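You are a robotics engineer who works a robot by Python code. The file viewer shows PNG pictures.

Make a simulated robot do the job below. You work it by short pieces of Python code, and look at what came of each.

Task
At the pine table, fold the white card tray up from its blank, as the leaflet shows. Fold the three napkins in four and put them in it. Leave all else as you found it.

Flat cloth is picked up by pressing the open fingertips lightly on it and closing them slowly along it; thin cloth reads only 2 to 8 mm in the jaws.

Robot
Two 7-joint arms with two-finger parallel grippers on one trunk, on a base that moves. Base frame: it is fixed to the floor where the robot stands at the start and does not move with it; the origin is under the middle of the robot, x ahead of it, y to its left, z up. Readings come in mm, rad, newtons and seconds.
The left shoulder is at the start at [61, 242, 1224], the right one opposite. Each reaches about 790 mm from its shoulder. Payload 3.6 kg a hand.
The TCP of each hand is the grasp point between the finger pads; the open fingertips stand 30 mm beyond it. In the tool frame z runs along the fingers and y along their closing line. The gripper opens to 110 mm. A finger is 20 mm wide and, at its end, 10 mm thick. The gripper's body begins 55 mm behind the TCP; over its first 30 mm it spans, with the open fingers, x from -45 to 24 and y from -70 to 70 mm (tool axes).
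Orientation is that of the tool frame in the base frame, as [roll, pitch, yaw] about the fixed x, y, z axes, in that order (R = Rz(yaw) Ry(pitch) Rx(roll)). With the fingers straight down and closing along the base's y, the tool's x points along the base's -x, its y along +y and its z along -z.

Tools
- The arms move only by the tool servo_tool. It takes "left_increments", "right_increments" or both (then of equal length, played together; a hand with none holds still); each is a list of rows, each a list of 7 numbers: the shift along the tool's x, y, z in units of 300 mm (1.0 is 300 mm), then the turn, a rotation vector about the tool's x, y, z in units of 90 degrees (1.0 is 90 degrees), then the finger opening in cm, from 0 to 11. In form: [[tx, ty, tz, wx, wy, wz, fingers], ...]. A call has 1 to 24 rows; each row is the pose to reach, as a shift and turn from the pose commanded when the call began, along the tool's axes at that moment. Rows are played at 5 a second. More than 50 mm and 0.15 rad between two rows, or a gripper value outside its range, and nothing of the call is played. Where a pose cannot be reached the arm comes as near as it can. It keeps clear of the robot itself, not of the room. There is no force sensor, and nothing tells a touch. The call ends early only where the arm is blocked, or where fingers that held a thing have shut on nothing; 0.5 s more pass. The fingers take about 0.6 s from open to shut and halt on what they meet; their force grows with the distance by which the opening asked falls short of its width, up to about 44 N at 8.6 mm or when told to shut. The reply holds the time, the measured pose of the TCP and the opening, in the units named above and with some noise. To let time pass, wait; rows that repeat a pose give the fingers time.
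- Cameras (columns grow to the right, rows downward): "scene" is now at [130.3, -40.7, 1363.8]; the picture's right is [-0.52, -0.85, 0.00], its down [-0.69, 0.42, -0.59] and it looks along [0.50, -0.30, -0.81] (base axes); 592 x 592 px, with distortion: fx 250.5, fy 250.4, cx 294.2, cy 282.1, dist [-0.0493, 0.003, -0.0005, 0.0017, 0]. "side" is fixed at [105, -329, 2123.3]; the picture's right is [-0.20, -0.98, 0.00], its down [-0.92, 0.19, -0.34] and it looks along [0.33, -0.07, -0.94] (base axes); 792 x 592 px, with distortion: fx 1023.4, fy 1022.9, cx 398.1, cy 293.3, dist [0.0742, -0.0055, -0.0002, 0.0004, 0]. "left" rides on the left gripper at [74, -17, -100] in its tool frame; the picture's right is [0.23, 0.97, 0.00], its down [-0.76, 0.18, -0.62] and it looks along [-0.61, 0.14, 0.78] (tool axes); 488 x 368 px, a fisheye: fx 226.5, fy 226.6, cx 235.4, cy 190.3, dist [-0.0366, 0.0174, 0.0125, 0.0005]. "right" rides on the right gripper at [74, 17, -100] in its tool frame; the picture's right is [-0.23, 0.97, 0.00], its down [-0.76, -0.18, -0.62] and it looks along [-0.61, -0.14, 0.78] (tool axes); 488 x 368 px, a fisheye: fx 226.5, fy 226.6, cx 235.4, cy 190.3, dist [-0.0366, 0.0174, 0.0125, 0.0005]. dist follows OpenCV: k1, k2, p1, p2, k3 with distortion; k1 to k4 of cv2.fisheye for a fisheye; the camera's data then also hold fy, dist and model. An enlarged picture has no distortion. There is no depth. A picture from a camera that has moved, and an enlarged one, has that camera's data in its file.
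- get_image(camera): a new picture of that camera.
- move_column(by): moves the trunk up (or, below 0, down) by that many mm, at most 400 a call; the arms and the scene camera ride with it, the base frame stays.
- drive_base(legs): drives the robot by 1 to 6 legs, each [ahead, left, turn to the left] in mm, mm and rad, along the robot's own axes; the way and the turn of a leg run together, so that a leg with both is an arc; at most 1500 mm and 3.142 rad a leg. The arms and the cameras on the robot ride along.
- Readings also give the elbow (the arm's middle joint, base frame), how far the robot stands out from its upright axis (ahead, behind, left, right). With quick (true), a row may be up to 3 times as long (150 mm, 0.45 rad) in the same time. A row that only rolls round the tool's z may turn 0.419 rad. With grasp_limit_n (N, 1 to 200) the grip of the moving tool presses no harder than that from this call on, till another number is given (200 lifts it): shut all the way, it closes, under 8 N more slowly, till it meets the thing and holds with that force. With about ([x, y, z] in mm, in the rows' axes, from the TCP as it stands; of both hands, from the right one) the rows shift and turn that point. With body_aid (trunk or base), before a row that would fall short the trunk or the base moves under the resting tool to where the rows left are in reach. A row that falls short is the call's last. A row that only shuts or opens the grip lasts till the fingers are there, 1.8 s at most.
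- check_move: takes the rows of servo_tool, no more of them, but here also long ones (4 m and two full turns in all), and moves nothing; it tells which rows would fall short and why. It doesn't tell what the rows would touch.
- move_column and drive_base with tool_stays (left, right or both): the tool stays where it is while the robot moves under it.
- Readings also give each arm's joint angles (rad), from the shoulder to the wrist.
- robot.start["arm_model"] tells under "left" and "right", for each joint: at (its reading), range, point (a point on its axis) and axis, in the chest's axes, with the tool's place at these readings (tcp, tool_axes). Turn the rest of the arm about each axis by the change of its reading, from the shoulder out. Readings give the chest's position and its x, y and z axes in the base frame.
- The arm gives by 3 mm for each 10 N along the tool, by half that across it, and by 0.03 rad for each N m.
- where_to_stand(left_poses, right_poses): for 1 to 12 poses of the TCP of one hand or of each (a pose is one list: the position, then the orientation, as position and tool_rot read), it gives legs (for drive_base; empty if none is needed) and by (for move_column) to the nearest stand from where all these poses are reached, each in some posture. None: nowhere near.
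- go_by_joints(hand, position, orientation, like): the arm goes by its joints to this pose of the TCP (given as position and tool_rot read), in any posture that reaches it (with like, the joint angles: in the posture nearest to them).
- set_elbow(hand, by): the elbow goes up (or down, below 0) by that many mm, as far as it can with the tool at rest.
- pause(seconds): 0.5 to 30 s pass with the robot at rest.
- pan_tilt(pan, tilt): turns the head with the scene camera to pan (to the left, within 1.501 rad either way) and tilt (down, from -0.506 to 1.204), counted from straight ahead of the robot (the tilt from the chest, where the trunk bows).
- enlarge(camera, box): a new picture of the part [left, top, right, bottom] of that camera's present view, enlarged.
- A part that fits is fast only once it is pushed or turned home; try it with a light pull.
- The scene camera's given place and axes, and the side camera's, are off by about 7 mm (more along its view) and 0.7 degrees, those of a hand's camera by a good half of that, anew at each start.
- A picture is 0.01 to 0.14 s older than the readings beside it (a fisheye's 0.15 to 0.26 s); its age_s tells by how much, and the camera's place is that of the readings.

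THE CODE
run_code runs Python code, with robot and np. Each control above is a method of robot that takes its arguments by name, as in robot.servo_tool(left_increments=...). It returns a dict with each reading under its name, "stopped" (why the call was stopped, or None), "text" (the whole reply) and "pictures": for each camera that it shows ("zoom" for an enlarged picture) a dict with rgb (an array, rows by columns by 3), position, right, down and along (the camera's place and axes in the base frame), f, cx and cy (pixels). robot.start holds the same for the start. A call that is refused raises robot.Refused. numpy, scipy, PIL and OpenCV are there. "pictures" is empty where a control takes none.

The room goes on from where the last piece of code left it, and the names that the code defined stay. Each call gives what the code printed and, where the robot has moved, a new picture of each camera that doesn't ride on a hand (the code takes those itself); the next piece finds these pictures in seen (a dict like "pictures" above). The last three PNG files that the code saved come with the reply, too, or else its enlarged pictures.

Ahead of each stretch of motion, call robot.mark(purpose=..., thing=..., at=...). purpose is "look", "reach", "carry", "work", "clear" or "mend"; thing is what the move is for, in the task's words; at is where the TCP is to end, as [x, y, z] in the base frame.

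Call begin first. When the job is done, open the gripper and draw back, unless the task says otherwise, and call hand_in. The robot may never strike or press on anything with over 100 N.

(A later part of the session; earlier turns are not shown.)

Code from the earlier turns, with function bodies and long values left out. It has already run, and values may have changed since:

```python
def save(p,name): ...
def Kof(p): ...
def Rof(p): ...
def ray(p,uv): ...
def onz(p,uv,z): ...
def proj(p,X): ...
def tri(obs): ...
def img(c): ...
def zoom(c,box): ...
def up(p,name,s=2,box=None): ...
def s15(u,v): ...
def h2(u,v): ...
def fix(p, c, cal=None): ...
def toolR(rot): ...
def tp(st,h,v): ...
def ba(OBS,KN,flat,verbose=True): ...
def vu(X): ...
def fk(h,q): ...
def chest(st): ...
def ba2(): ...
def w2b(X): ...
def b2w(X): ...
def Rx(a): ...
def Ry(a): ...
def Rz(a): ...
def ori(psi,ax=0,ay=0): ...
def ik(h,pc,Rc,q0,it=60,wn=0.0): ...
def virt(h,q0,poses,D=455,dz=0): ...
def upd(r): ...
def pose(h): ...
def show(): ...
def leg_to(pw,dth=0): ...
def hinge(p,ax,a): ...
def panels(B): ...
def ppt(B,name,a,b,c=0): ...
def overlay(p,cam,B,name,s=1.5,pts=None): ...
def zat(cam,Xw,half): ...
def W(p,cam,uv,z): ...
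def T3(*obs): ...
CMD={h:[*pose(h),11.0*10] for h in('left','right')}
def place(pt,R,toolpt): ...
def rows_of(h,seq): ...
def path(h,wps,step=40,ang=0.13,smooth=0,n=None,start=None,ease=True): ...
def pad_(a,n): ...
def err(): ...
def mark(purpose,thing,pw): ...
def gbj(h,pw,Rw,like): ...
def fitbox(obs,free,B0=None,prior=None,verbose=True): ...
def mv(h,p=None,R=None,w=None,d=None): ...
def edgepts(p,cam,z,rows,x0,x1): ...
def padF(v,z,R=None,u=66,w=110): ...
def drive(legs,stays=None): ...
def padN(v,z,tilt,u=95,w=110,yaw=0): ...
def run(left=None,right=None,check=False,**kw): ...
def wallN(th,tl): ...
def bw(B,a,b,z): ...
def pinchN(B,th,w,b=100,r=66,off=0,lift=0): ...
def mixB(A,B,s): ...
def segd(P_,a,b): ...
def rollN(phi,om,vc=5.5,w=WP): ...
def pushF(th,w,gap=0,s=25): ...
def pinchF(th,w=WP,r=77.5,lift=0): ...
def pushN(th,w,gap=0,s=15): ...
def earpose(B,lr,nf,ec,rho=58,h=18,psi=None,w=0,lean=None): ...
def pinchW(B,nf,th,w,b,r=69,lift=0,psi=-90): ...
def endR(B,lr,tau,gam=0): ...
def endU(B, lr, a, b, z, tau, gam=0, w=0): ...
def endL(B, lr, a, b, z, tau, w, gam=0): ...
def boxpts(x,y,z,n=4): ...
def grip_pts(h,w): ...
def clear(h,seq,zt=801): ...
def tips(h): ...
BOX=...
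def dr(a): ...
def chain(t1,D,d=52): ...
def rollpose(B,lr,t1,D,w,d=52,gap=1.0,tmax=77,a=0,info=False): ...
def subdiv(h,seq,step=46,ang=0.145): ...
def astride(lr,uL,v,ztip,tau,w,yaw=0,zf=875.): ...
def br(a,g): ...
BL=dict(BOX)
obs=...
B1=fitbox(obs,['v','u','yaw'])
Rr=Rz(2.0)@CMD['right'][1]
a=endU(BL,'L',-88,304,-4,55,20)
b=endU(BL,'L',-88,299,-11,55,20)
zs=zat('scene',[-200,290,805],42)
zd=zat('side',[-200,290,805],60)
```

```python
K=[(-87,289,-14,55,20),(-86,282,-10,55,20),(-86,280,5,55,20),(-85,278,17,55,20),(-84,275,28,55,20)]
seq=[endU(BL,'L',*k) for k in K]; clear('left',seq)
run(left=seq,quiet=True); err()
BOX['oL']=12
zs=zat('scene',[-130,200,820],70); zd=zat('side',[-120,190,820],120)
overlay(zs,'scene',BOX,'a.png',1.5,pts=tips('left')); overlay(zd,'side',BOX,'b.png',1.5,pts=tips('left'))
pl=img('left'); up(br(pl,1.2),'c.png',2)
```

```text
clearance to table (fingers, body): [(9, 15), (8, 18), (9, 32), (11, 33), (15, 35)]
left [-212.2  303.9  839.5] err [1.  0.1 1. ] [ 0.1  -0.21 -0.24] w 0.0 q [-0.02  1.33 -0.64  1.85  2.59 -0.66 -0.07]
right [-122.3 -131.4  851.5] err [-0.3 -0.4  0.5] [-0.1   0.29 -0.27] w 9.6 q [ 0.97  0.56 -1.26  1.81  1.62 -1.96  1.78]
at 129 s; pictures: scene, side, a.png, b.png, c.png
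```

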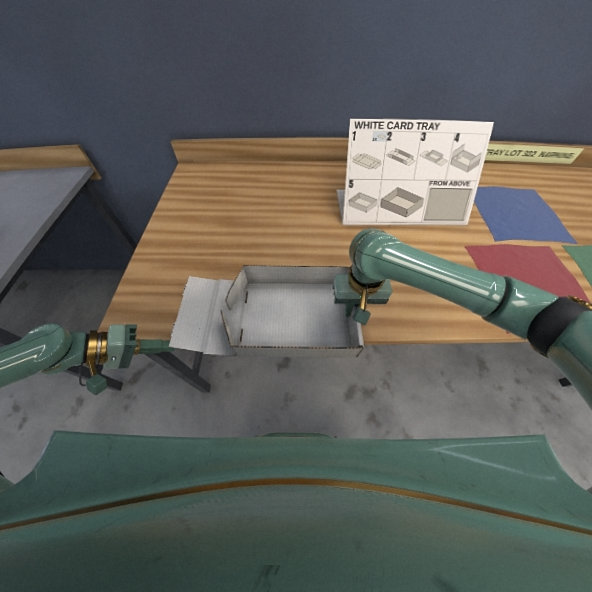

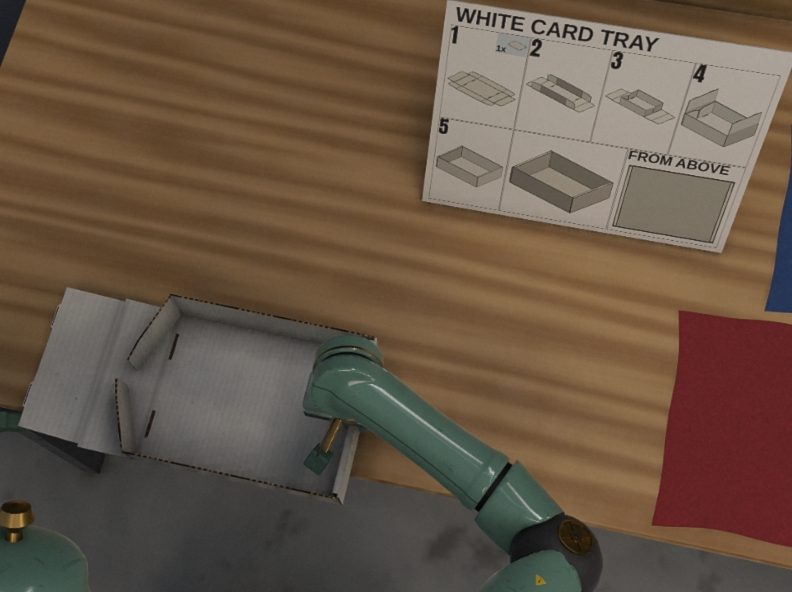

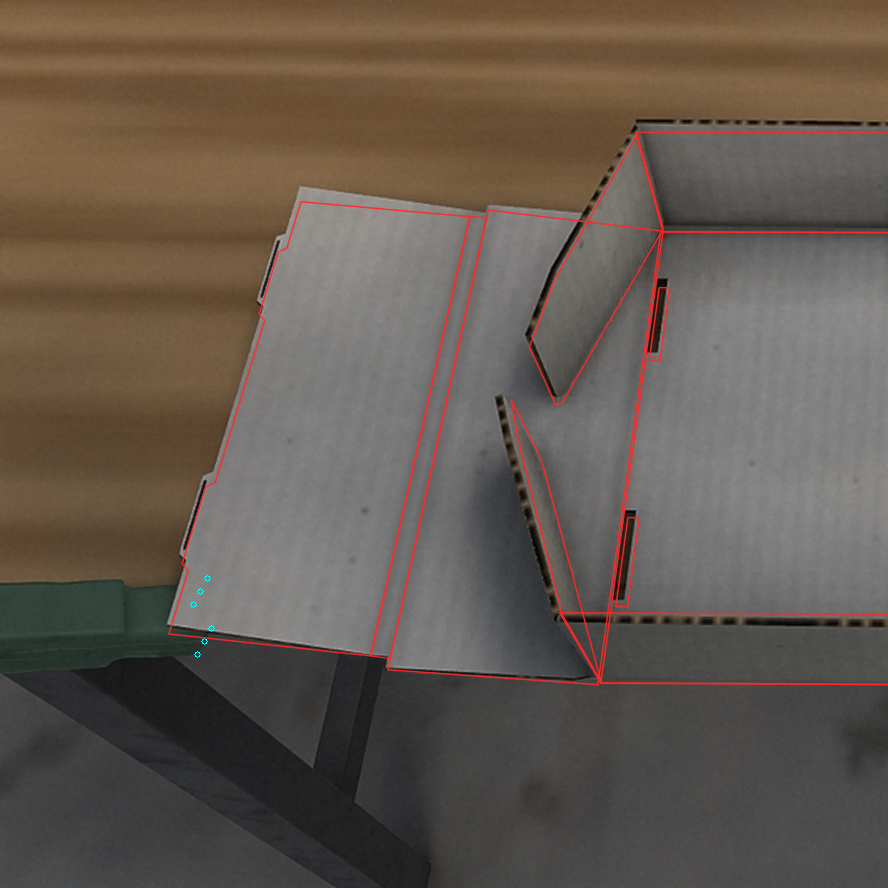

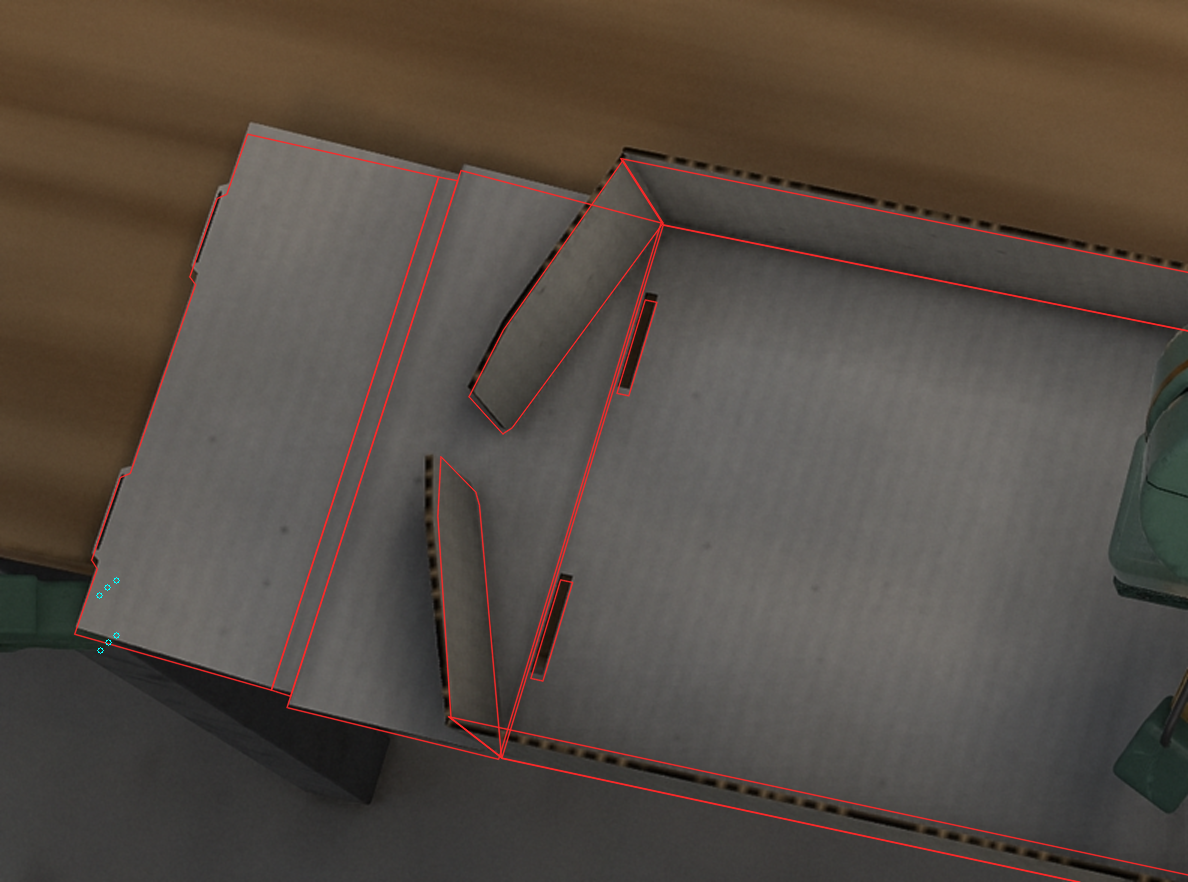

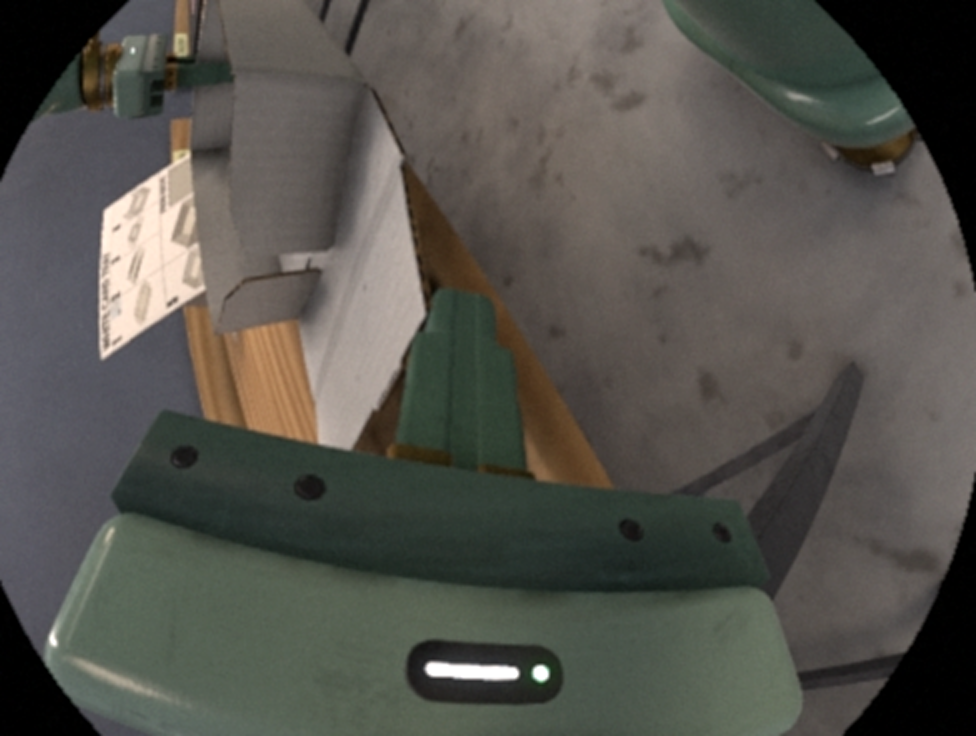

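```python
K=[(-82,270,39,55.5,19),(-78,263,49,56,18),(-72,254,58,56.5,16.5),(-66,245,64,57,15)]
seq=[endU(BL,'L',*k) for k in K]
run(left=seq,quiet=True); err()
BOX['oL']=31
zs=zat('scene',[-130,200,830],70); zd=zat('side',[-120,190,830],120)
overlay(zs,'scene',BOX,'a.png',1.5,pts=tips('left')); overlay(zd,'side',BOX,'b.png',1.5,pts=tips('left'))
pl=img('left'); up(br(pl,1.2),'c.png',2)
```

```text
left [-191.9  276.1  874. ] err [0.8 1.2 0.5] [ 0.29  0.08 -0.23] w 0.0 q [ 0.15  1.3  -0.68  1.9   2.48 -0.77  0.14]
right [-122.2 -132.6  851.6] err [-0.2 -1.6  0.6] [-0.09 -0.12 -0.55] w 9.6 q [ 0.97  0.57 -1.26  1.82  1.61 -1.96  1.78]
at 130 s; pictures: scene, side, a.png, b.png, c.png
```

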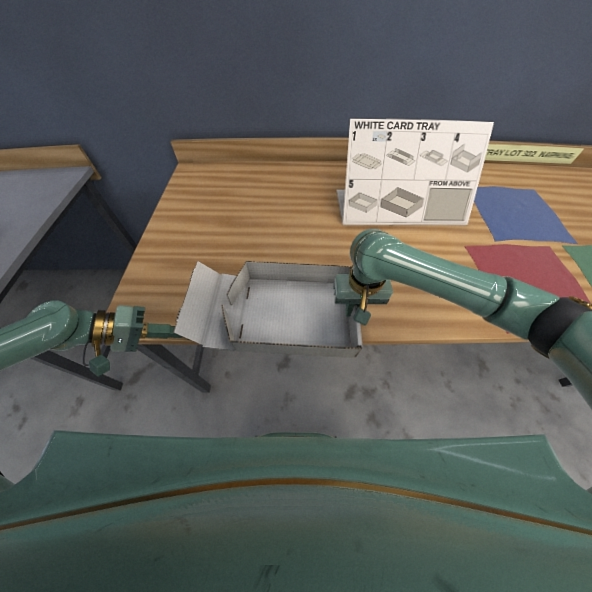

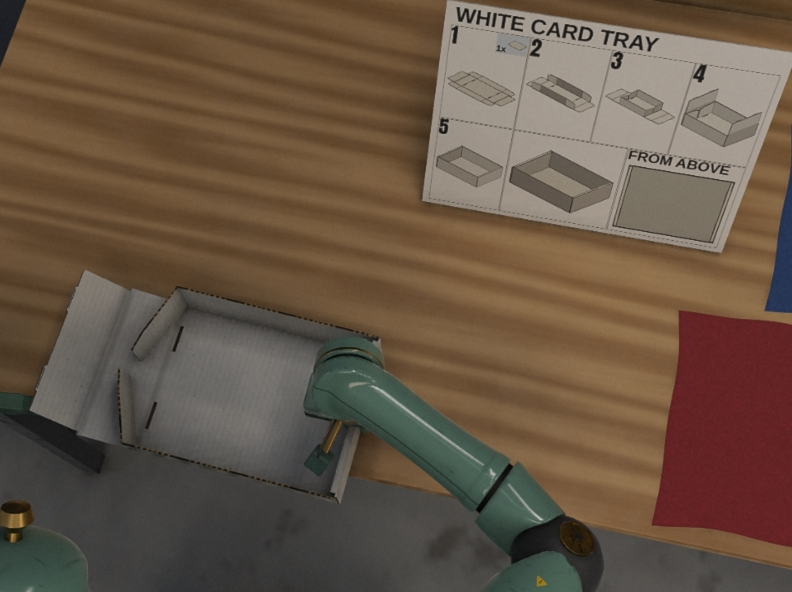

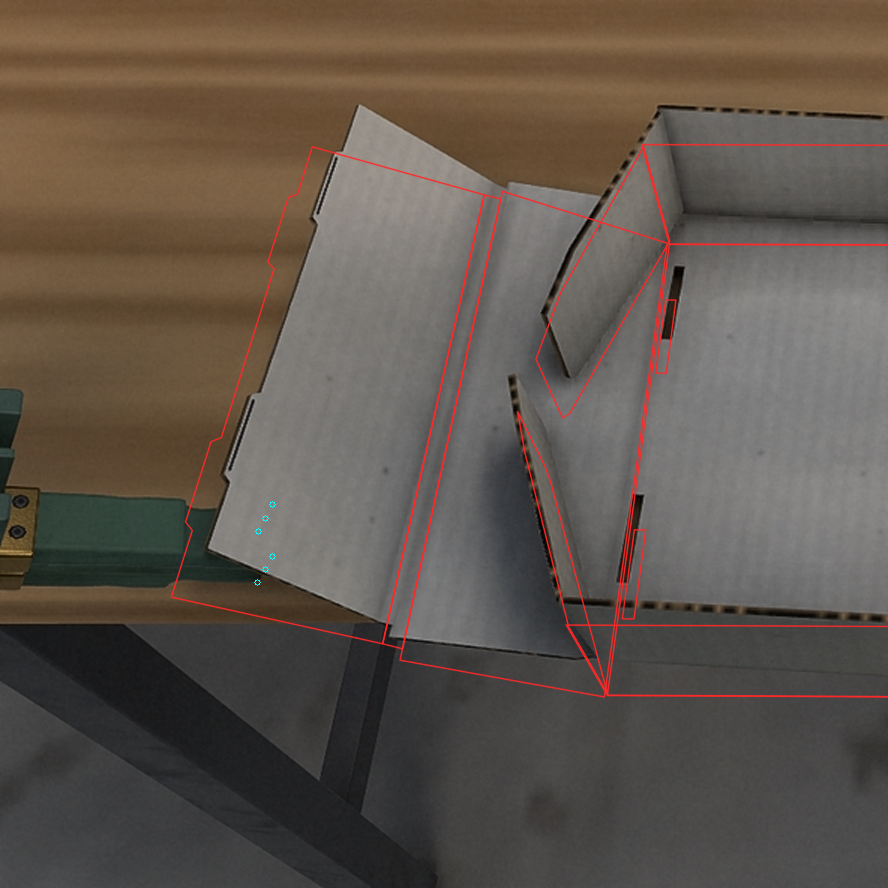

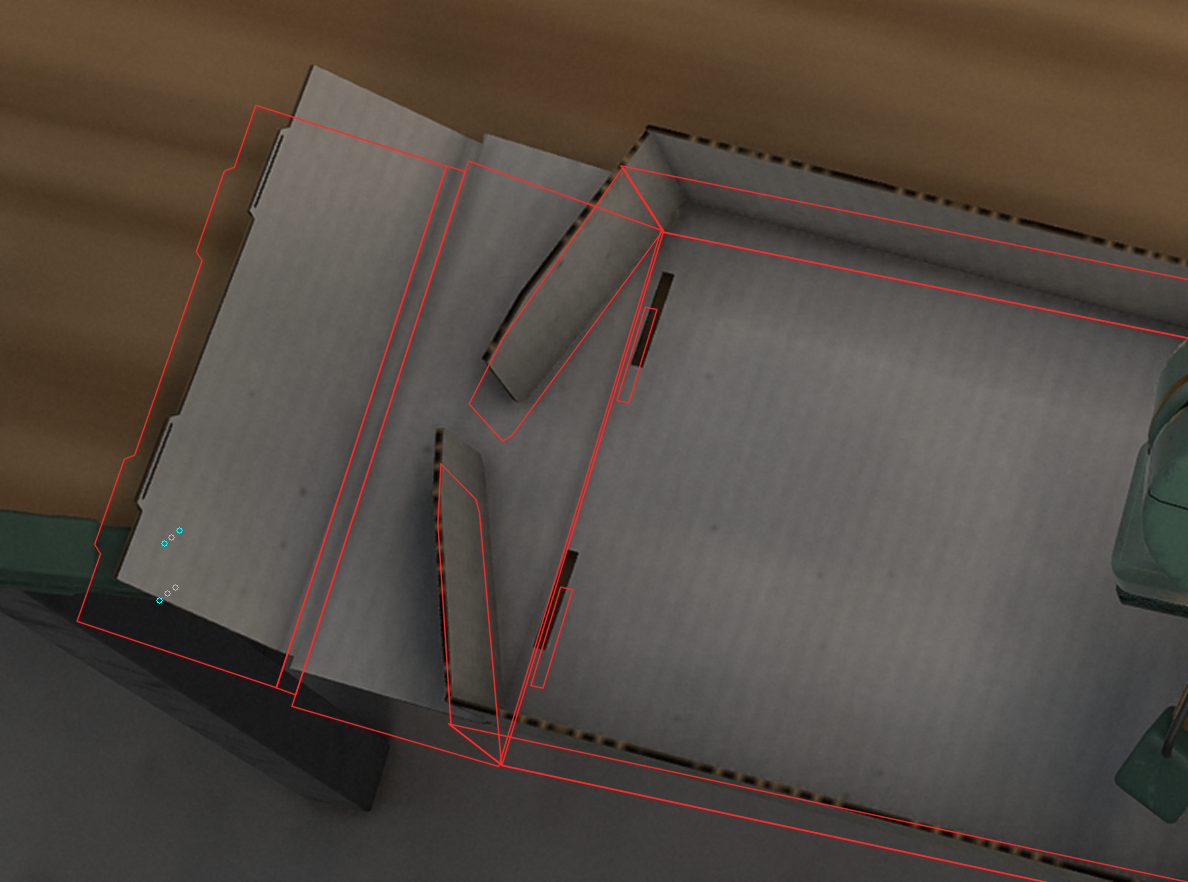

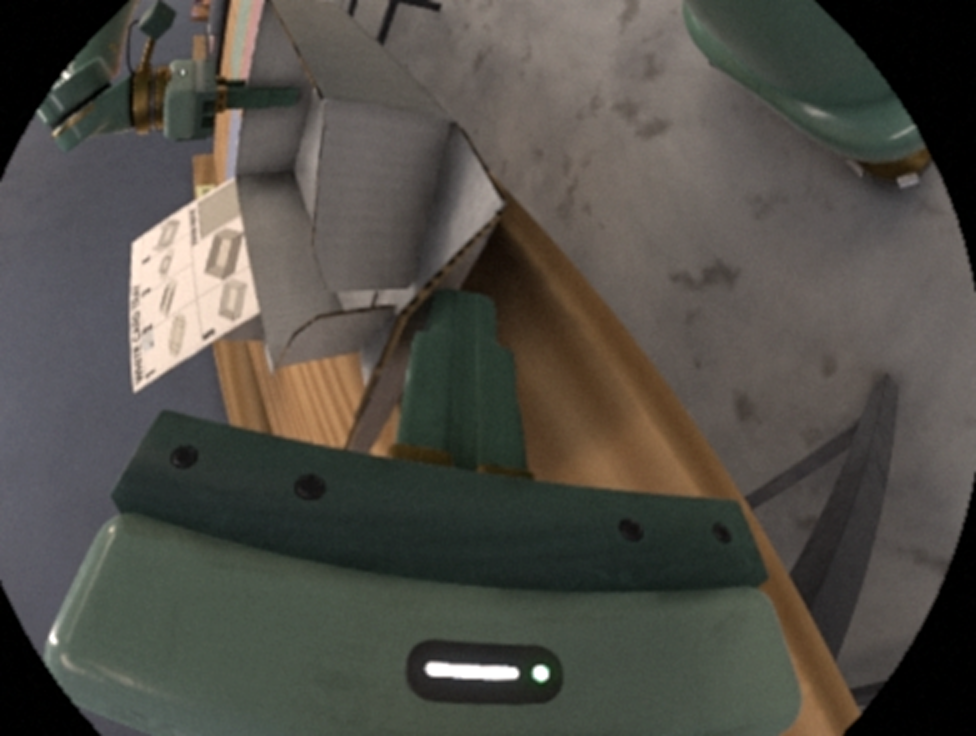

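```python
_panels0=panels
def panels(B):
    out=_panels0(B)
    if B.get('pit',0) or B.get('rol',0):
        piv=bw(B,0,-137,B['z']-2); Rm=Rz(B['yaw'])@Rx(B.get('pit',0))@Ry(B.get('rol',0))@Rz(-B['yaw'])
        T=np.eye(4); T[:3,:3]=Rm; T[:3,3]=piv-Rm@piv
        out={k:(T@v[0],v[1]) for k,v in out.items()}
    return out
S=lambda u,v,n,a,b:(zs,'scene',s15(u,v),n,a,b); D_=lambda u,v,n,a,b:(zd,'side',s15(u,v),n,a,b)
obs=[S(359,105,'iL',95.4,288.8),S(208,549,'iL',-95.4,288.8),S(510,182,'oL',102.6,211.8),S(390,636,'oL',-102.6,211.8),
S(675,267,'base',72.4,133.8),S(672,339,'base',35.7,129.3),S(635,494,'base',-35.7,133.8),S(628,582,'base',-72.4,129.3),
S(661,109,'wF',174,135.5),S(561,598,'wN',-174,135.5),S(570,376,'eLF',108.5,232),S(547,314,'eLF',156,232),S(516,375,'eLN',-156,232),
D_(314,65,'iL',95.4,288.8),D_(118,578,'iL',-95.4,288.8),D_(486,135,'oL',102.6,211.8),D_(290,668,'oL',-102.6,211.8),
D_(663,272,'base',72.4,133.8),D_(642,367,'base',35.7,129.3),D_(567,550,'base',-35.7,133.8),D_(545,650,'base',-72.4,129.3),
D_(650,129,'wF',174,135.5),D_(449,697,'wN',-174,135.5),D_(488,357,'eLF',156,232),D_(518,401,'eLF',108.5,232),D_(442,428,'eLN',-156,232)]
B0=dict(BOX); B0.update(pit=0.5,rol=0.01,oL=15,sL=15,iL=15)
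B1=fitbox(obs,['v','u','yaw','pit','rol','oL','sL','iL','wN','wF','eLN','eLF'],B0,prior={'sL':10,'iL':10})
overlay(zs,'scene',B1,'a.png',1.5)
ze=zat('left',[-120,175,815],45); up(br(ze,1.5),'c.png',1.8)
```

```text
{'v': -112.47, 'u': -0.96, 'yaw': -2.71, 'pit': 1.2, 'rol': -1.32, 'oL': 10.14, 'sL': 20.73, 'iL': 24.1, 'wN': 87.66, 'wF': 87.99, 'eLN': 66.83, 'eLF': 70.92} res [ 1.   0.1  1.  -1.   0.5  1.   1.   0.1  1.4 -0.4  1.5  0.6  0.2  0.5  1.8  1.   0.1 -1.7  0.1 -0.3  0.6  0.2  0.6 -0.  -0.   0.1 -0.8  0.5 -1.4 -0.4 -1.
 -0.3 -0.5 -0.9 -0.  -0.3  0.3  0.3 -0.3 -0.2 -0.2  0.3 -1.7 -1.3 -1.5 -0.3 -1.1  2.  -1.  -1.   0.1  0.4  0.6  0.9]
at 130 s; pictures: a.png, c.png
```

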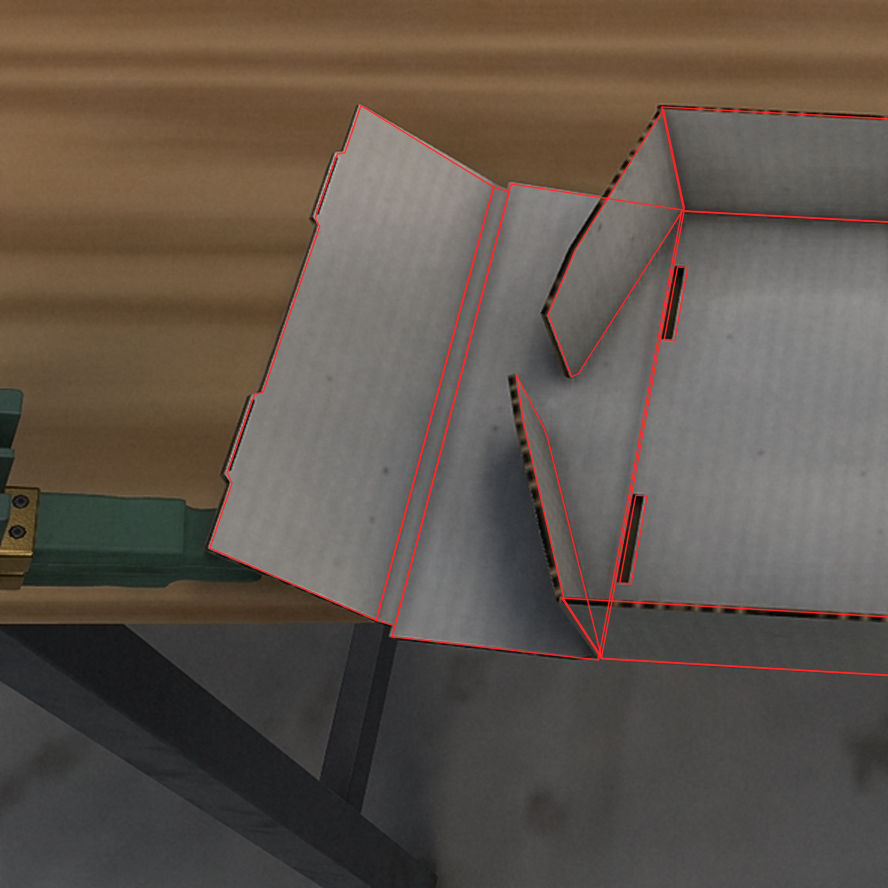

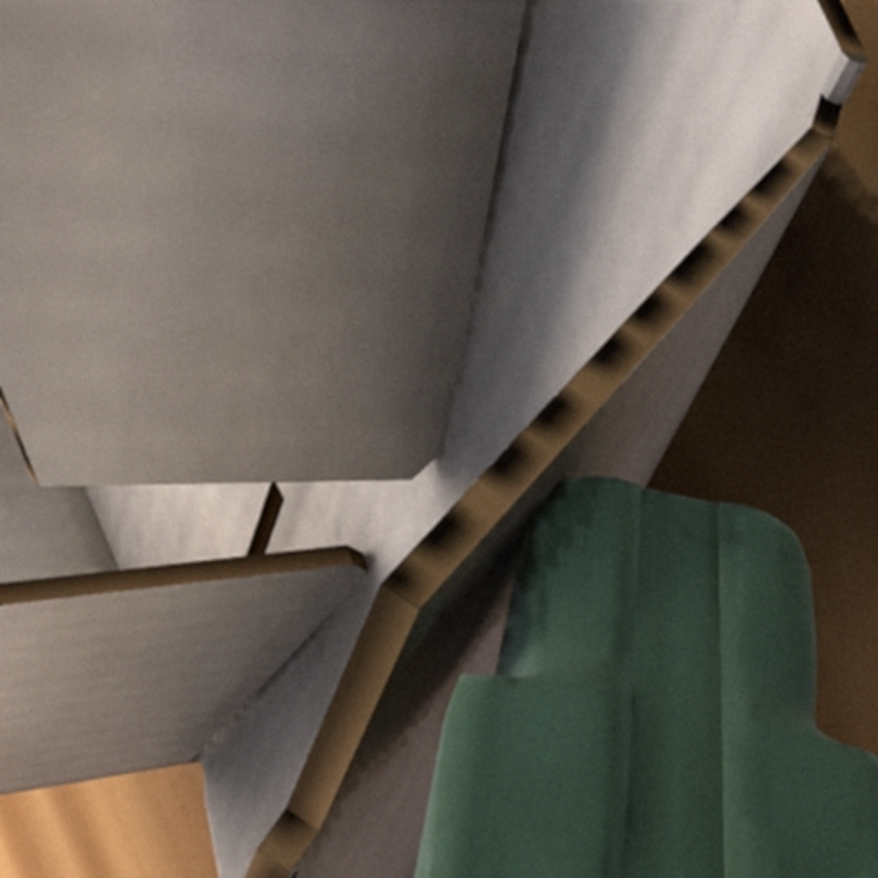

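```python
back=[endU(BL,'L',-68,254,57,57,16),endU(BL,'L',-70,263,47,56.5,17),endU(BL,'L',-71,268,40,56,17)]
clear('left',back)
mark('mend','left end flap: ease it off the ears',back[-1][0])
run(left=back,quiet=True); err()
zs=zat('scene',[-130,200,830],70); zd=zat('side',[-120,190,830],120)
B2=dict(B1); B2.update(pit=0,rol=0,oL=6,sL=12,iL=12,yaw=-2,v=-114.5,u=0)
overlay(zs,'scene',B2,'a.png',1.5,pts=tips('left')); overlay(zd,'side',B2,'b.png',1.5,pts=tips('left'))
```

```text
clearance to table (fingers, body): [(40, 40), (30, 33), (23, 28)]
left [-197.9  296.8  850.4] err [ 0.8 -0.6  0.4] [ 0.13 -0.08 -0.28] w 0.0 q [ 0.07  1.3  -0.65  1.83  2.54 -0.76  0.03]
right [-122.6 -131.   851.3] err [-0.6 -0.   0.3] [ 0.2   0.12 -0.38] w 9.2 q [ 0.97  0.56 -1.26  1.81  1.61 -1.95  1.77]
at 131 s; pictures: scene, side, a.png, b.png
```

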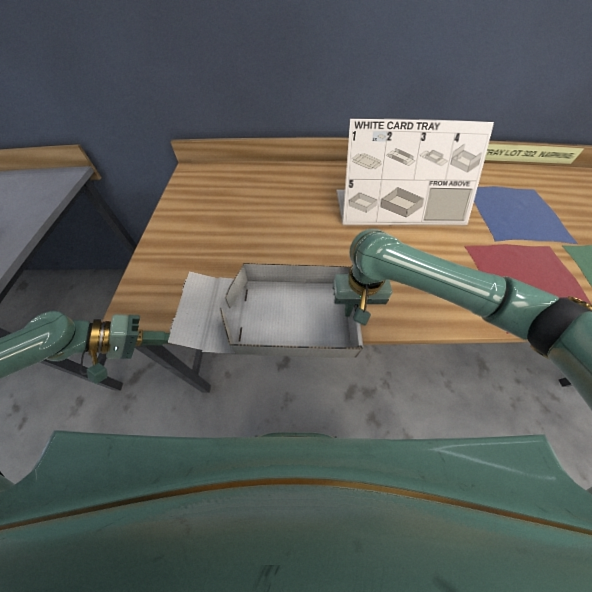

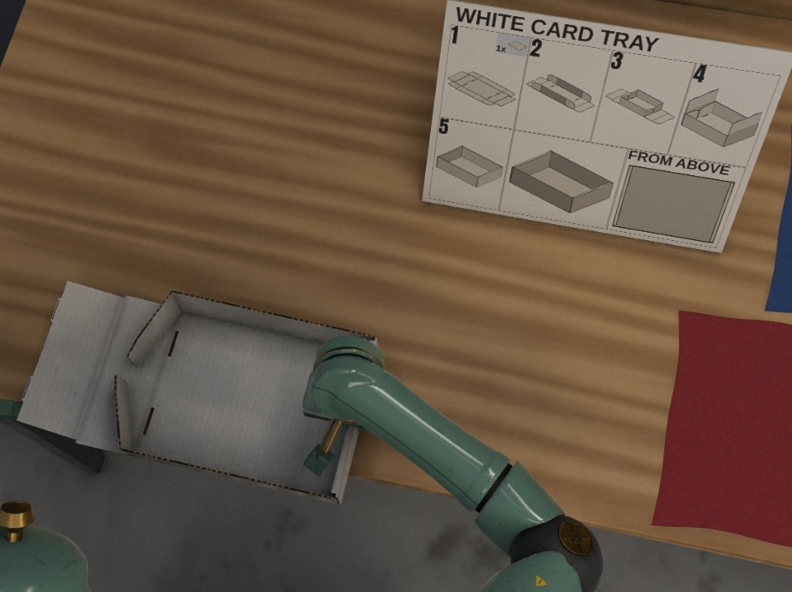

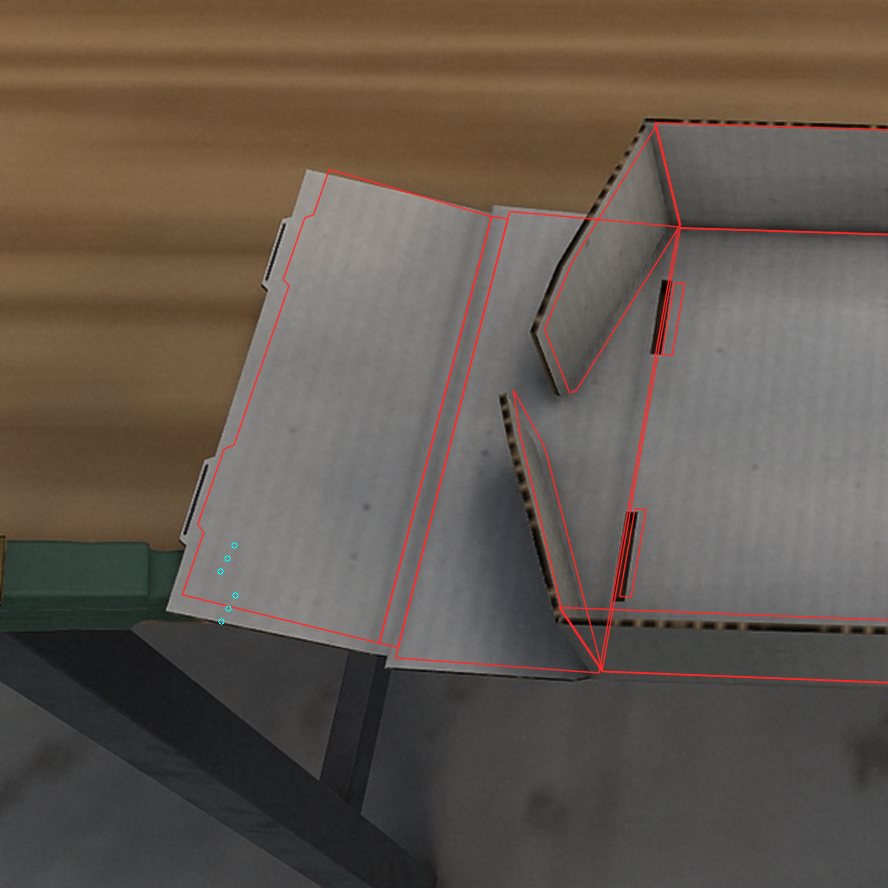

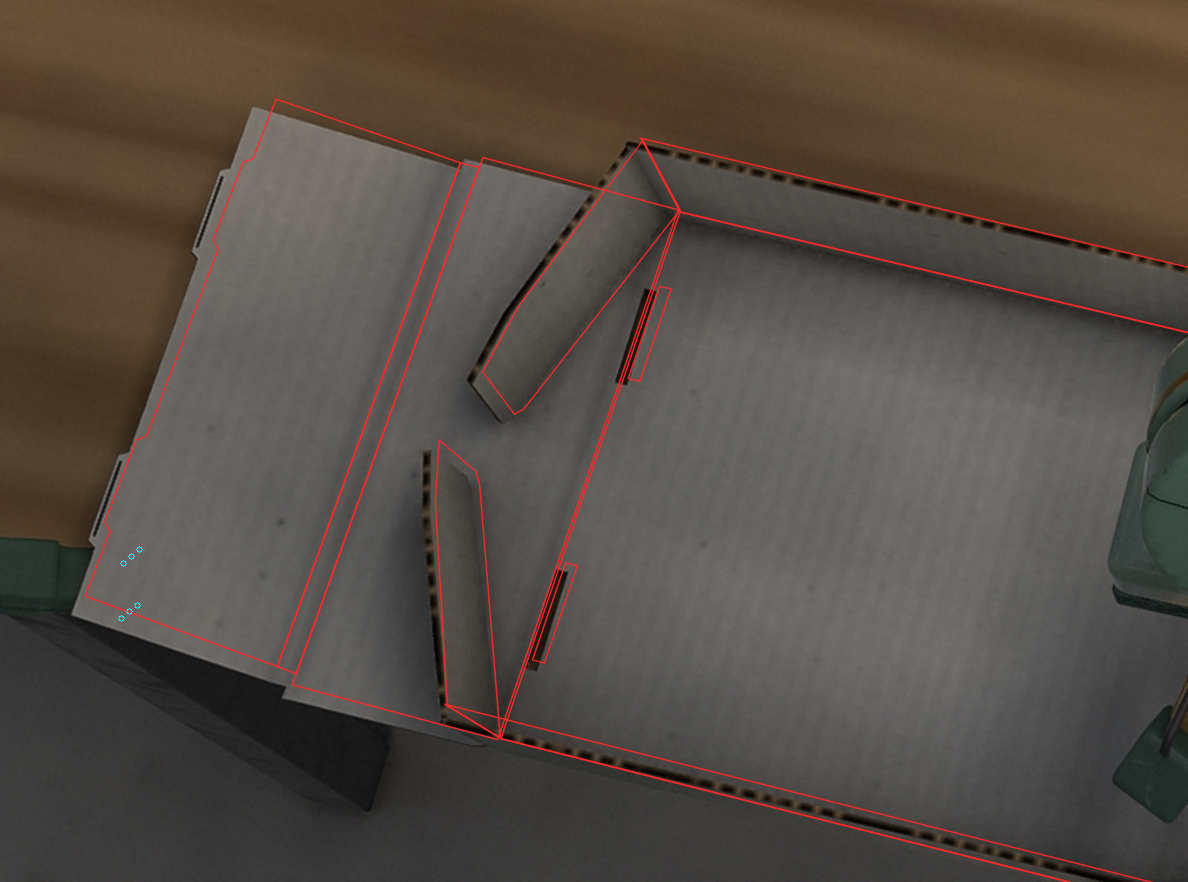

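```python
B2.update(yaw=-1.3,v=-116,u=0.5,pit=0.4)
def clampP(B,a,b,z,w,tilt=28,back=0):
    R=Rz(B['yaw'])@ori(0,0,-tilt); return (place(bw(B,a,b,801+z),R,[0,0,30+back]),R,w)
tgt=clampP(B2,8,167,21,36,back=62)
c=CMD['right']; s0=[mv('right',w=22),mv('right',d=[0,0,30],w=24)]
s1=path('right',[(c[0]+[-1,12,72],c[1],26),(tgt[0]+[0,-55,22],tgt[1],36),tgt],smooth=25,start=s0[-1])
seqR=s0+s1; print([ (np.round(p+R@[0,0,30]).astype(int).tolist()) for p,R,w in seqR])
run(right=seqR+[clampP(B2,8,167,21,36,back=30),clampP(B2,8,167,21,36),clampP(B2,8,135,21,2)],check=True)
```

```text
[[-122, -131, 821], [-122, -131, 851], [-123, -122, 878], [-124, -101, 892], [-125, -68, 894], [-127, -32, 894], [-128, 5, 895], [-130, 42, 896], [-132, 78, 897], [-133, 111, 896], [-133, 140, 888], [-133, 168, 877]]
15 rows: every row is in reach
at 131 s; pictures: scene, side
```

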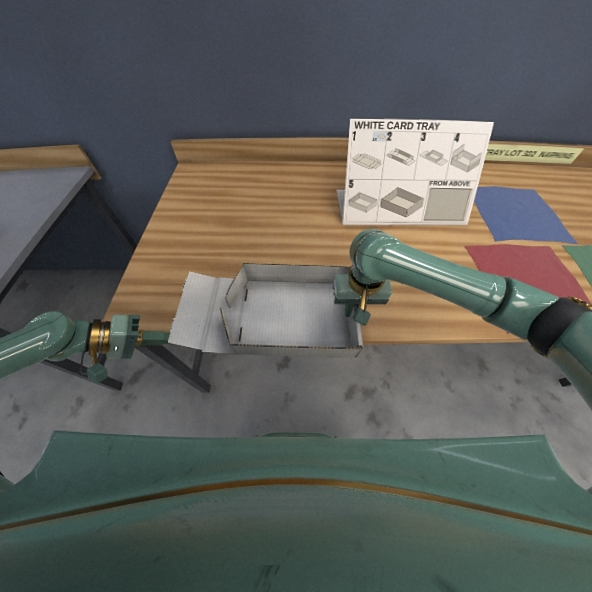

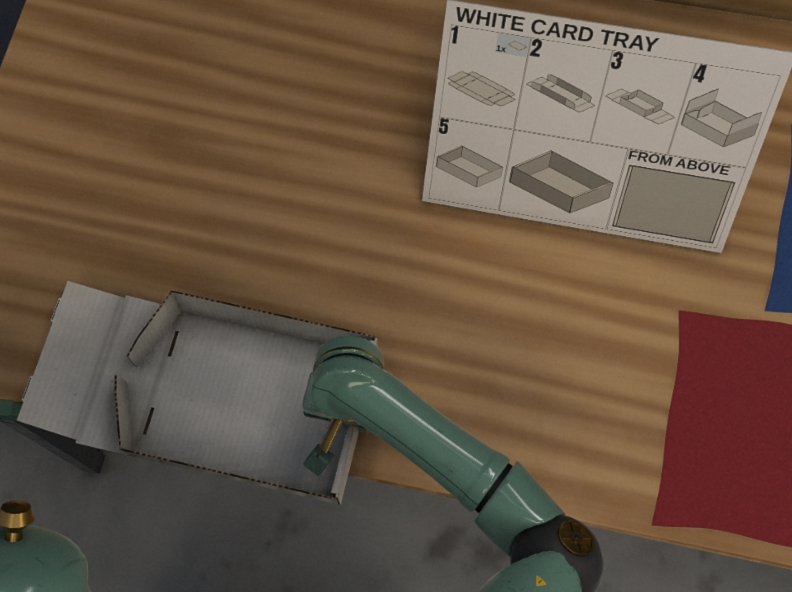

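```python
s0=[mv('right',w=24),mv('right',d=[0,0,30],w=26),mv('right',d=[0,2,60],w=28)]
s1=path('right',[(c[0]+[-2,35,76],c[1],30),(tgt[0]+[0,-55,20],tgt[1],36),tgt],smooth=25,start=s0[-1])
seqR=s0+s1; print([ (np.round(p+R@[0,0,30]).astype(int).tolist()) for p,R,w in seqR])
mark('reach','the two left ears of the tray',tgt[0])
run(right=seqR,quiet=True); err()
zs=zat('scene',[-120,175,840],55); zd=zat('side',[-120,175,840],100)
overlay(zs,'scene',B2,'a.png',1.5,pts=tips('right')); overlay(zd,'side',B2,'b.png',1.5,pts=tips('right'))
pr=img('right'); overlay(br(pr,1.2),'right',B2,'c.png',2,pts=tips('right'))
```

```text
[[-122, -131, 821], [-122, -131, 851], [-122, -129, 881], [-124, -101, 892], [-125, -71, 897], [-127, -36, 896], [-128, 1, 896], [-130, 38, 896], [-131, 75, 896], [-133, 109, 895], [-133, 140, 887], [-133, 168, 877]]
left [-197.9  296.7  850.6] err [ 0.8 -0.7  0.6] [ 0.13 -0.08 -0.28] w 0.0 q [ 0.07  1.3  -0.65  1.83  2.54 -0.76  0.03]
right [-148.4  167.9  904.3] err [-1.  -0.3  1.1] [-0.03  0.1   0.24] w 36.0 q [ 1.14 -0.3  -1.58  1.38  1.24 -2.05  2.35]
at 135 s; pictures: scene, side, a.png, b.png, c.png
```

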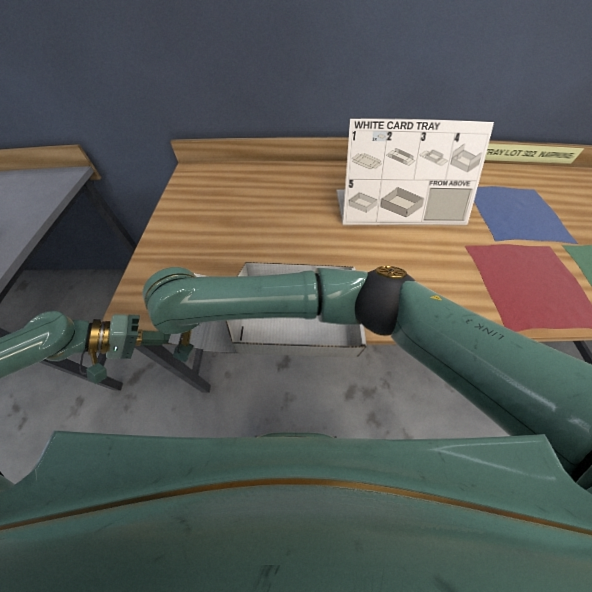

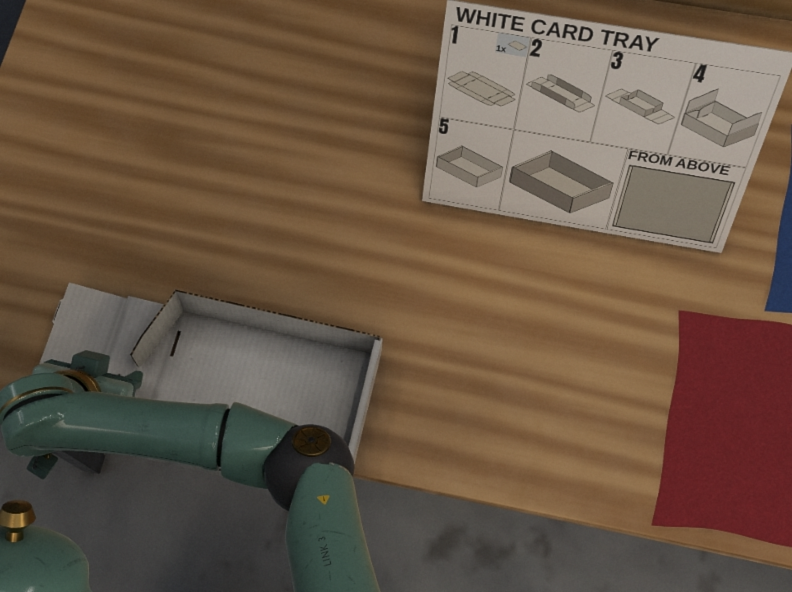

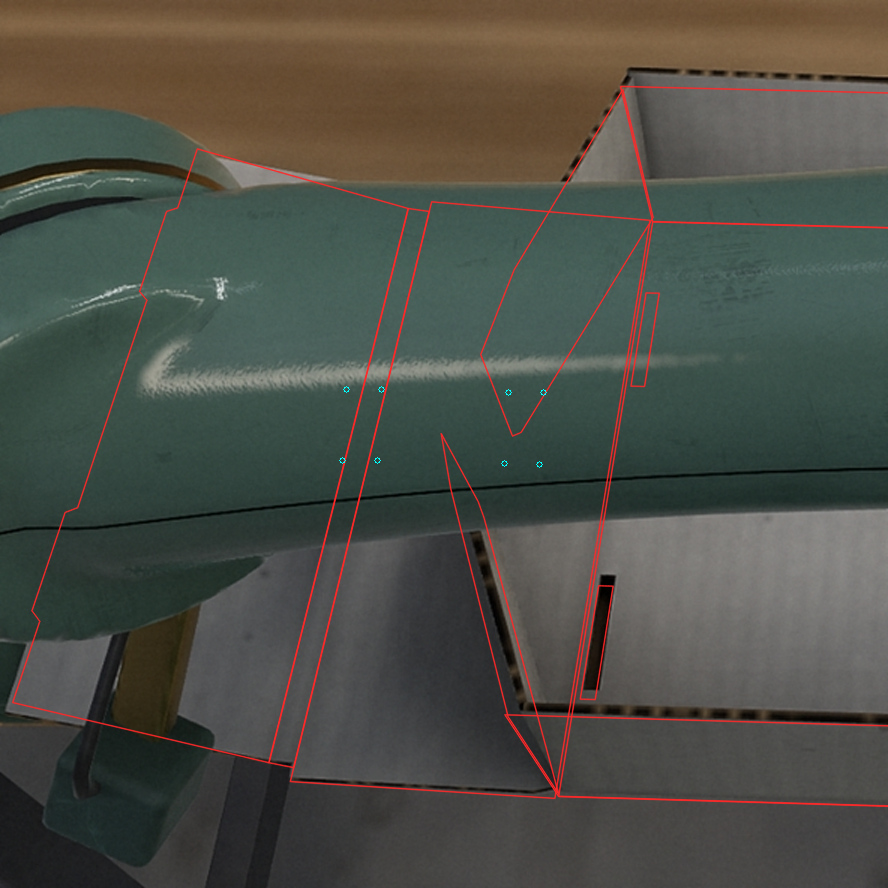

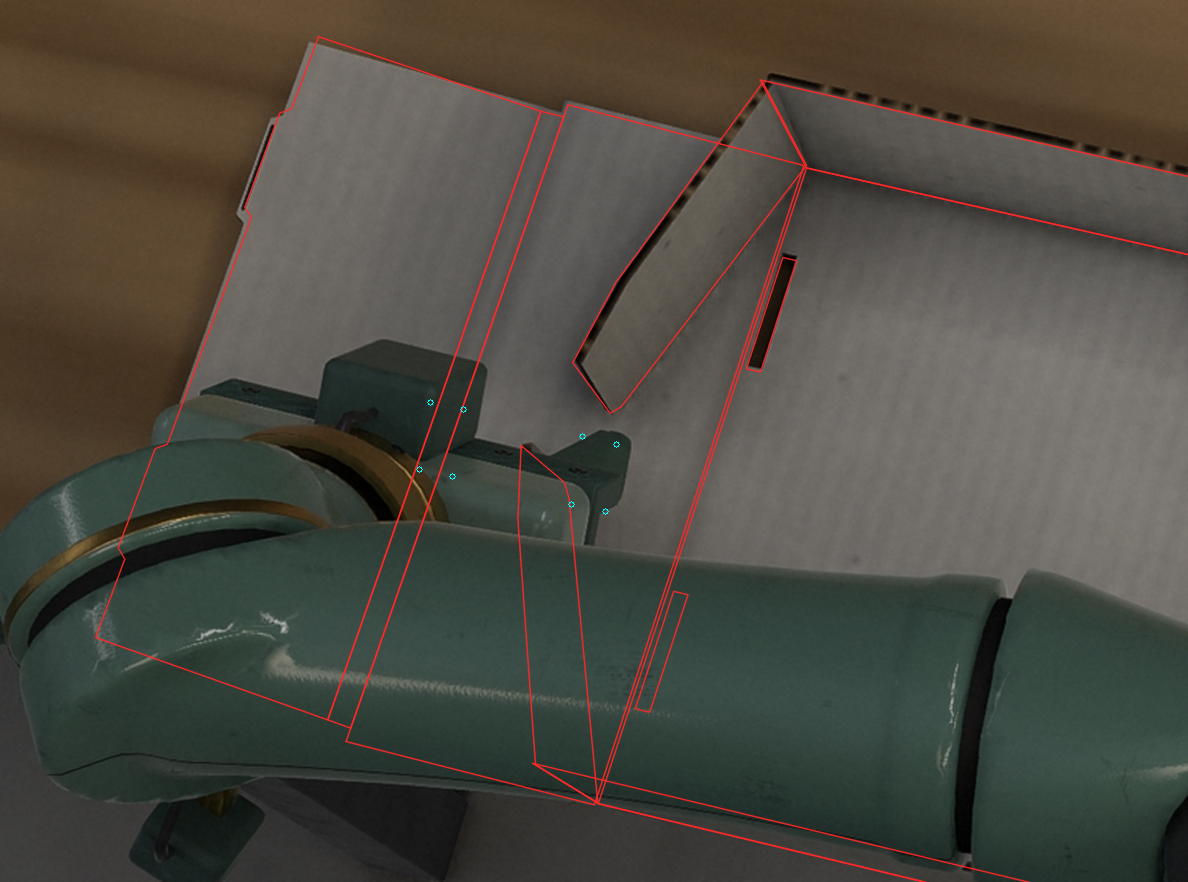

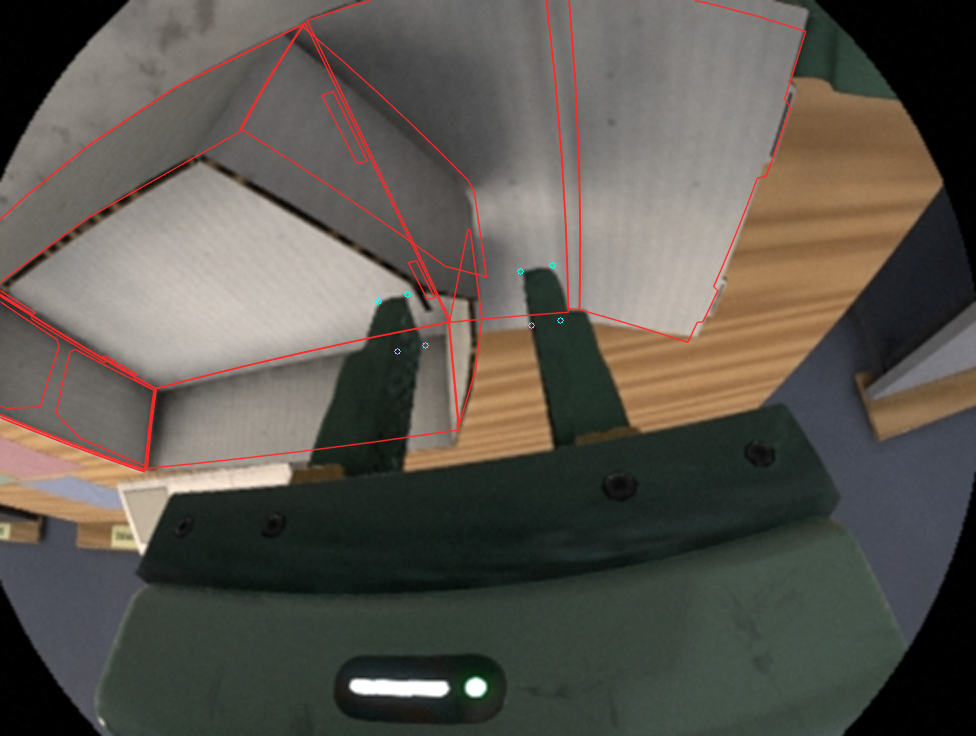

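```python
pr=img('right'); print({k:v for k,v in pr.items() if k=='age_s'}); up(br(pr,1.4),'a.png',2); overlay(br(pr,1.2),'right',B2,'b.png',2,pts=tips('right'))
pl=img('left'); overlay(br(pl,1.2),'left',B2,'c.png',2,pts=tips('right'))
```

```text
{'age_s': 0.196}
at 135 s; pictures: a.png, b.png, c.png
```

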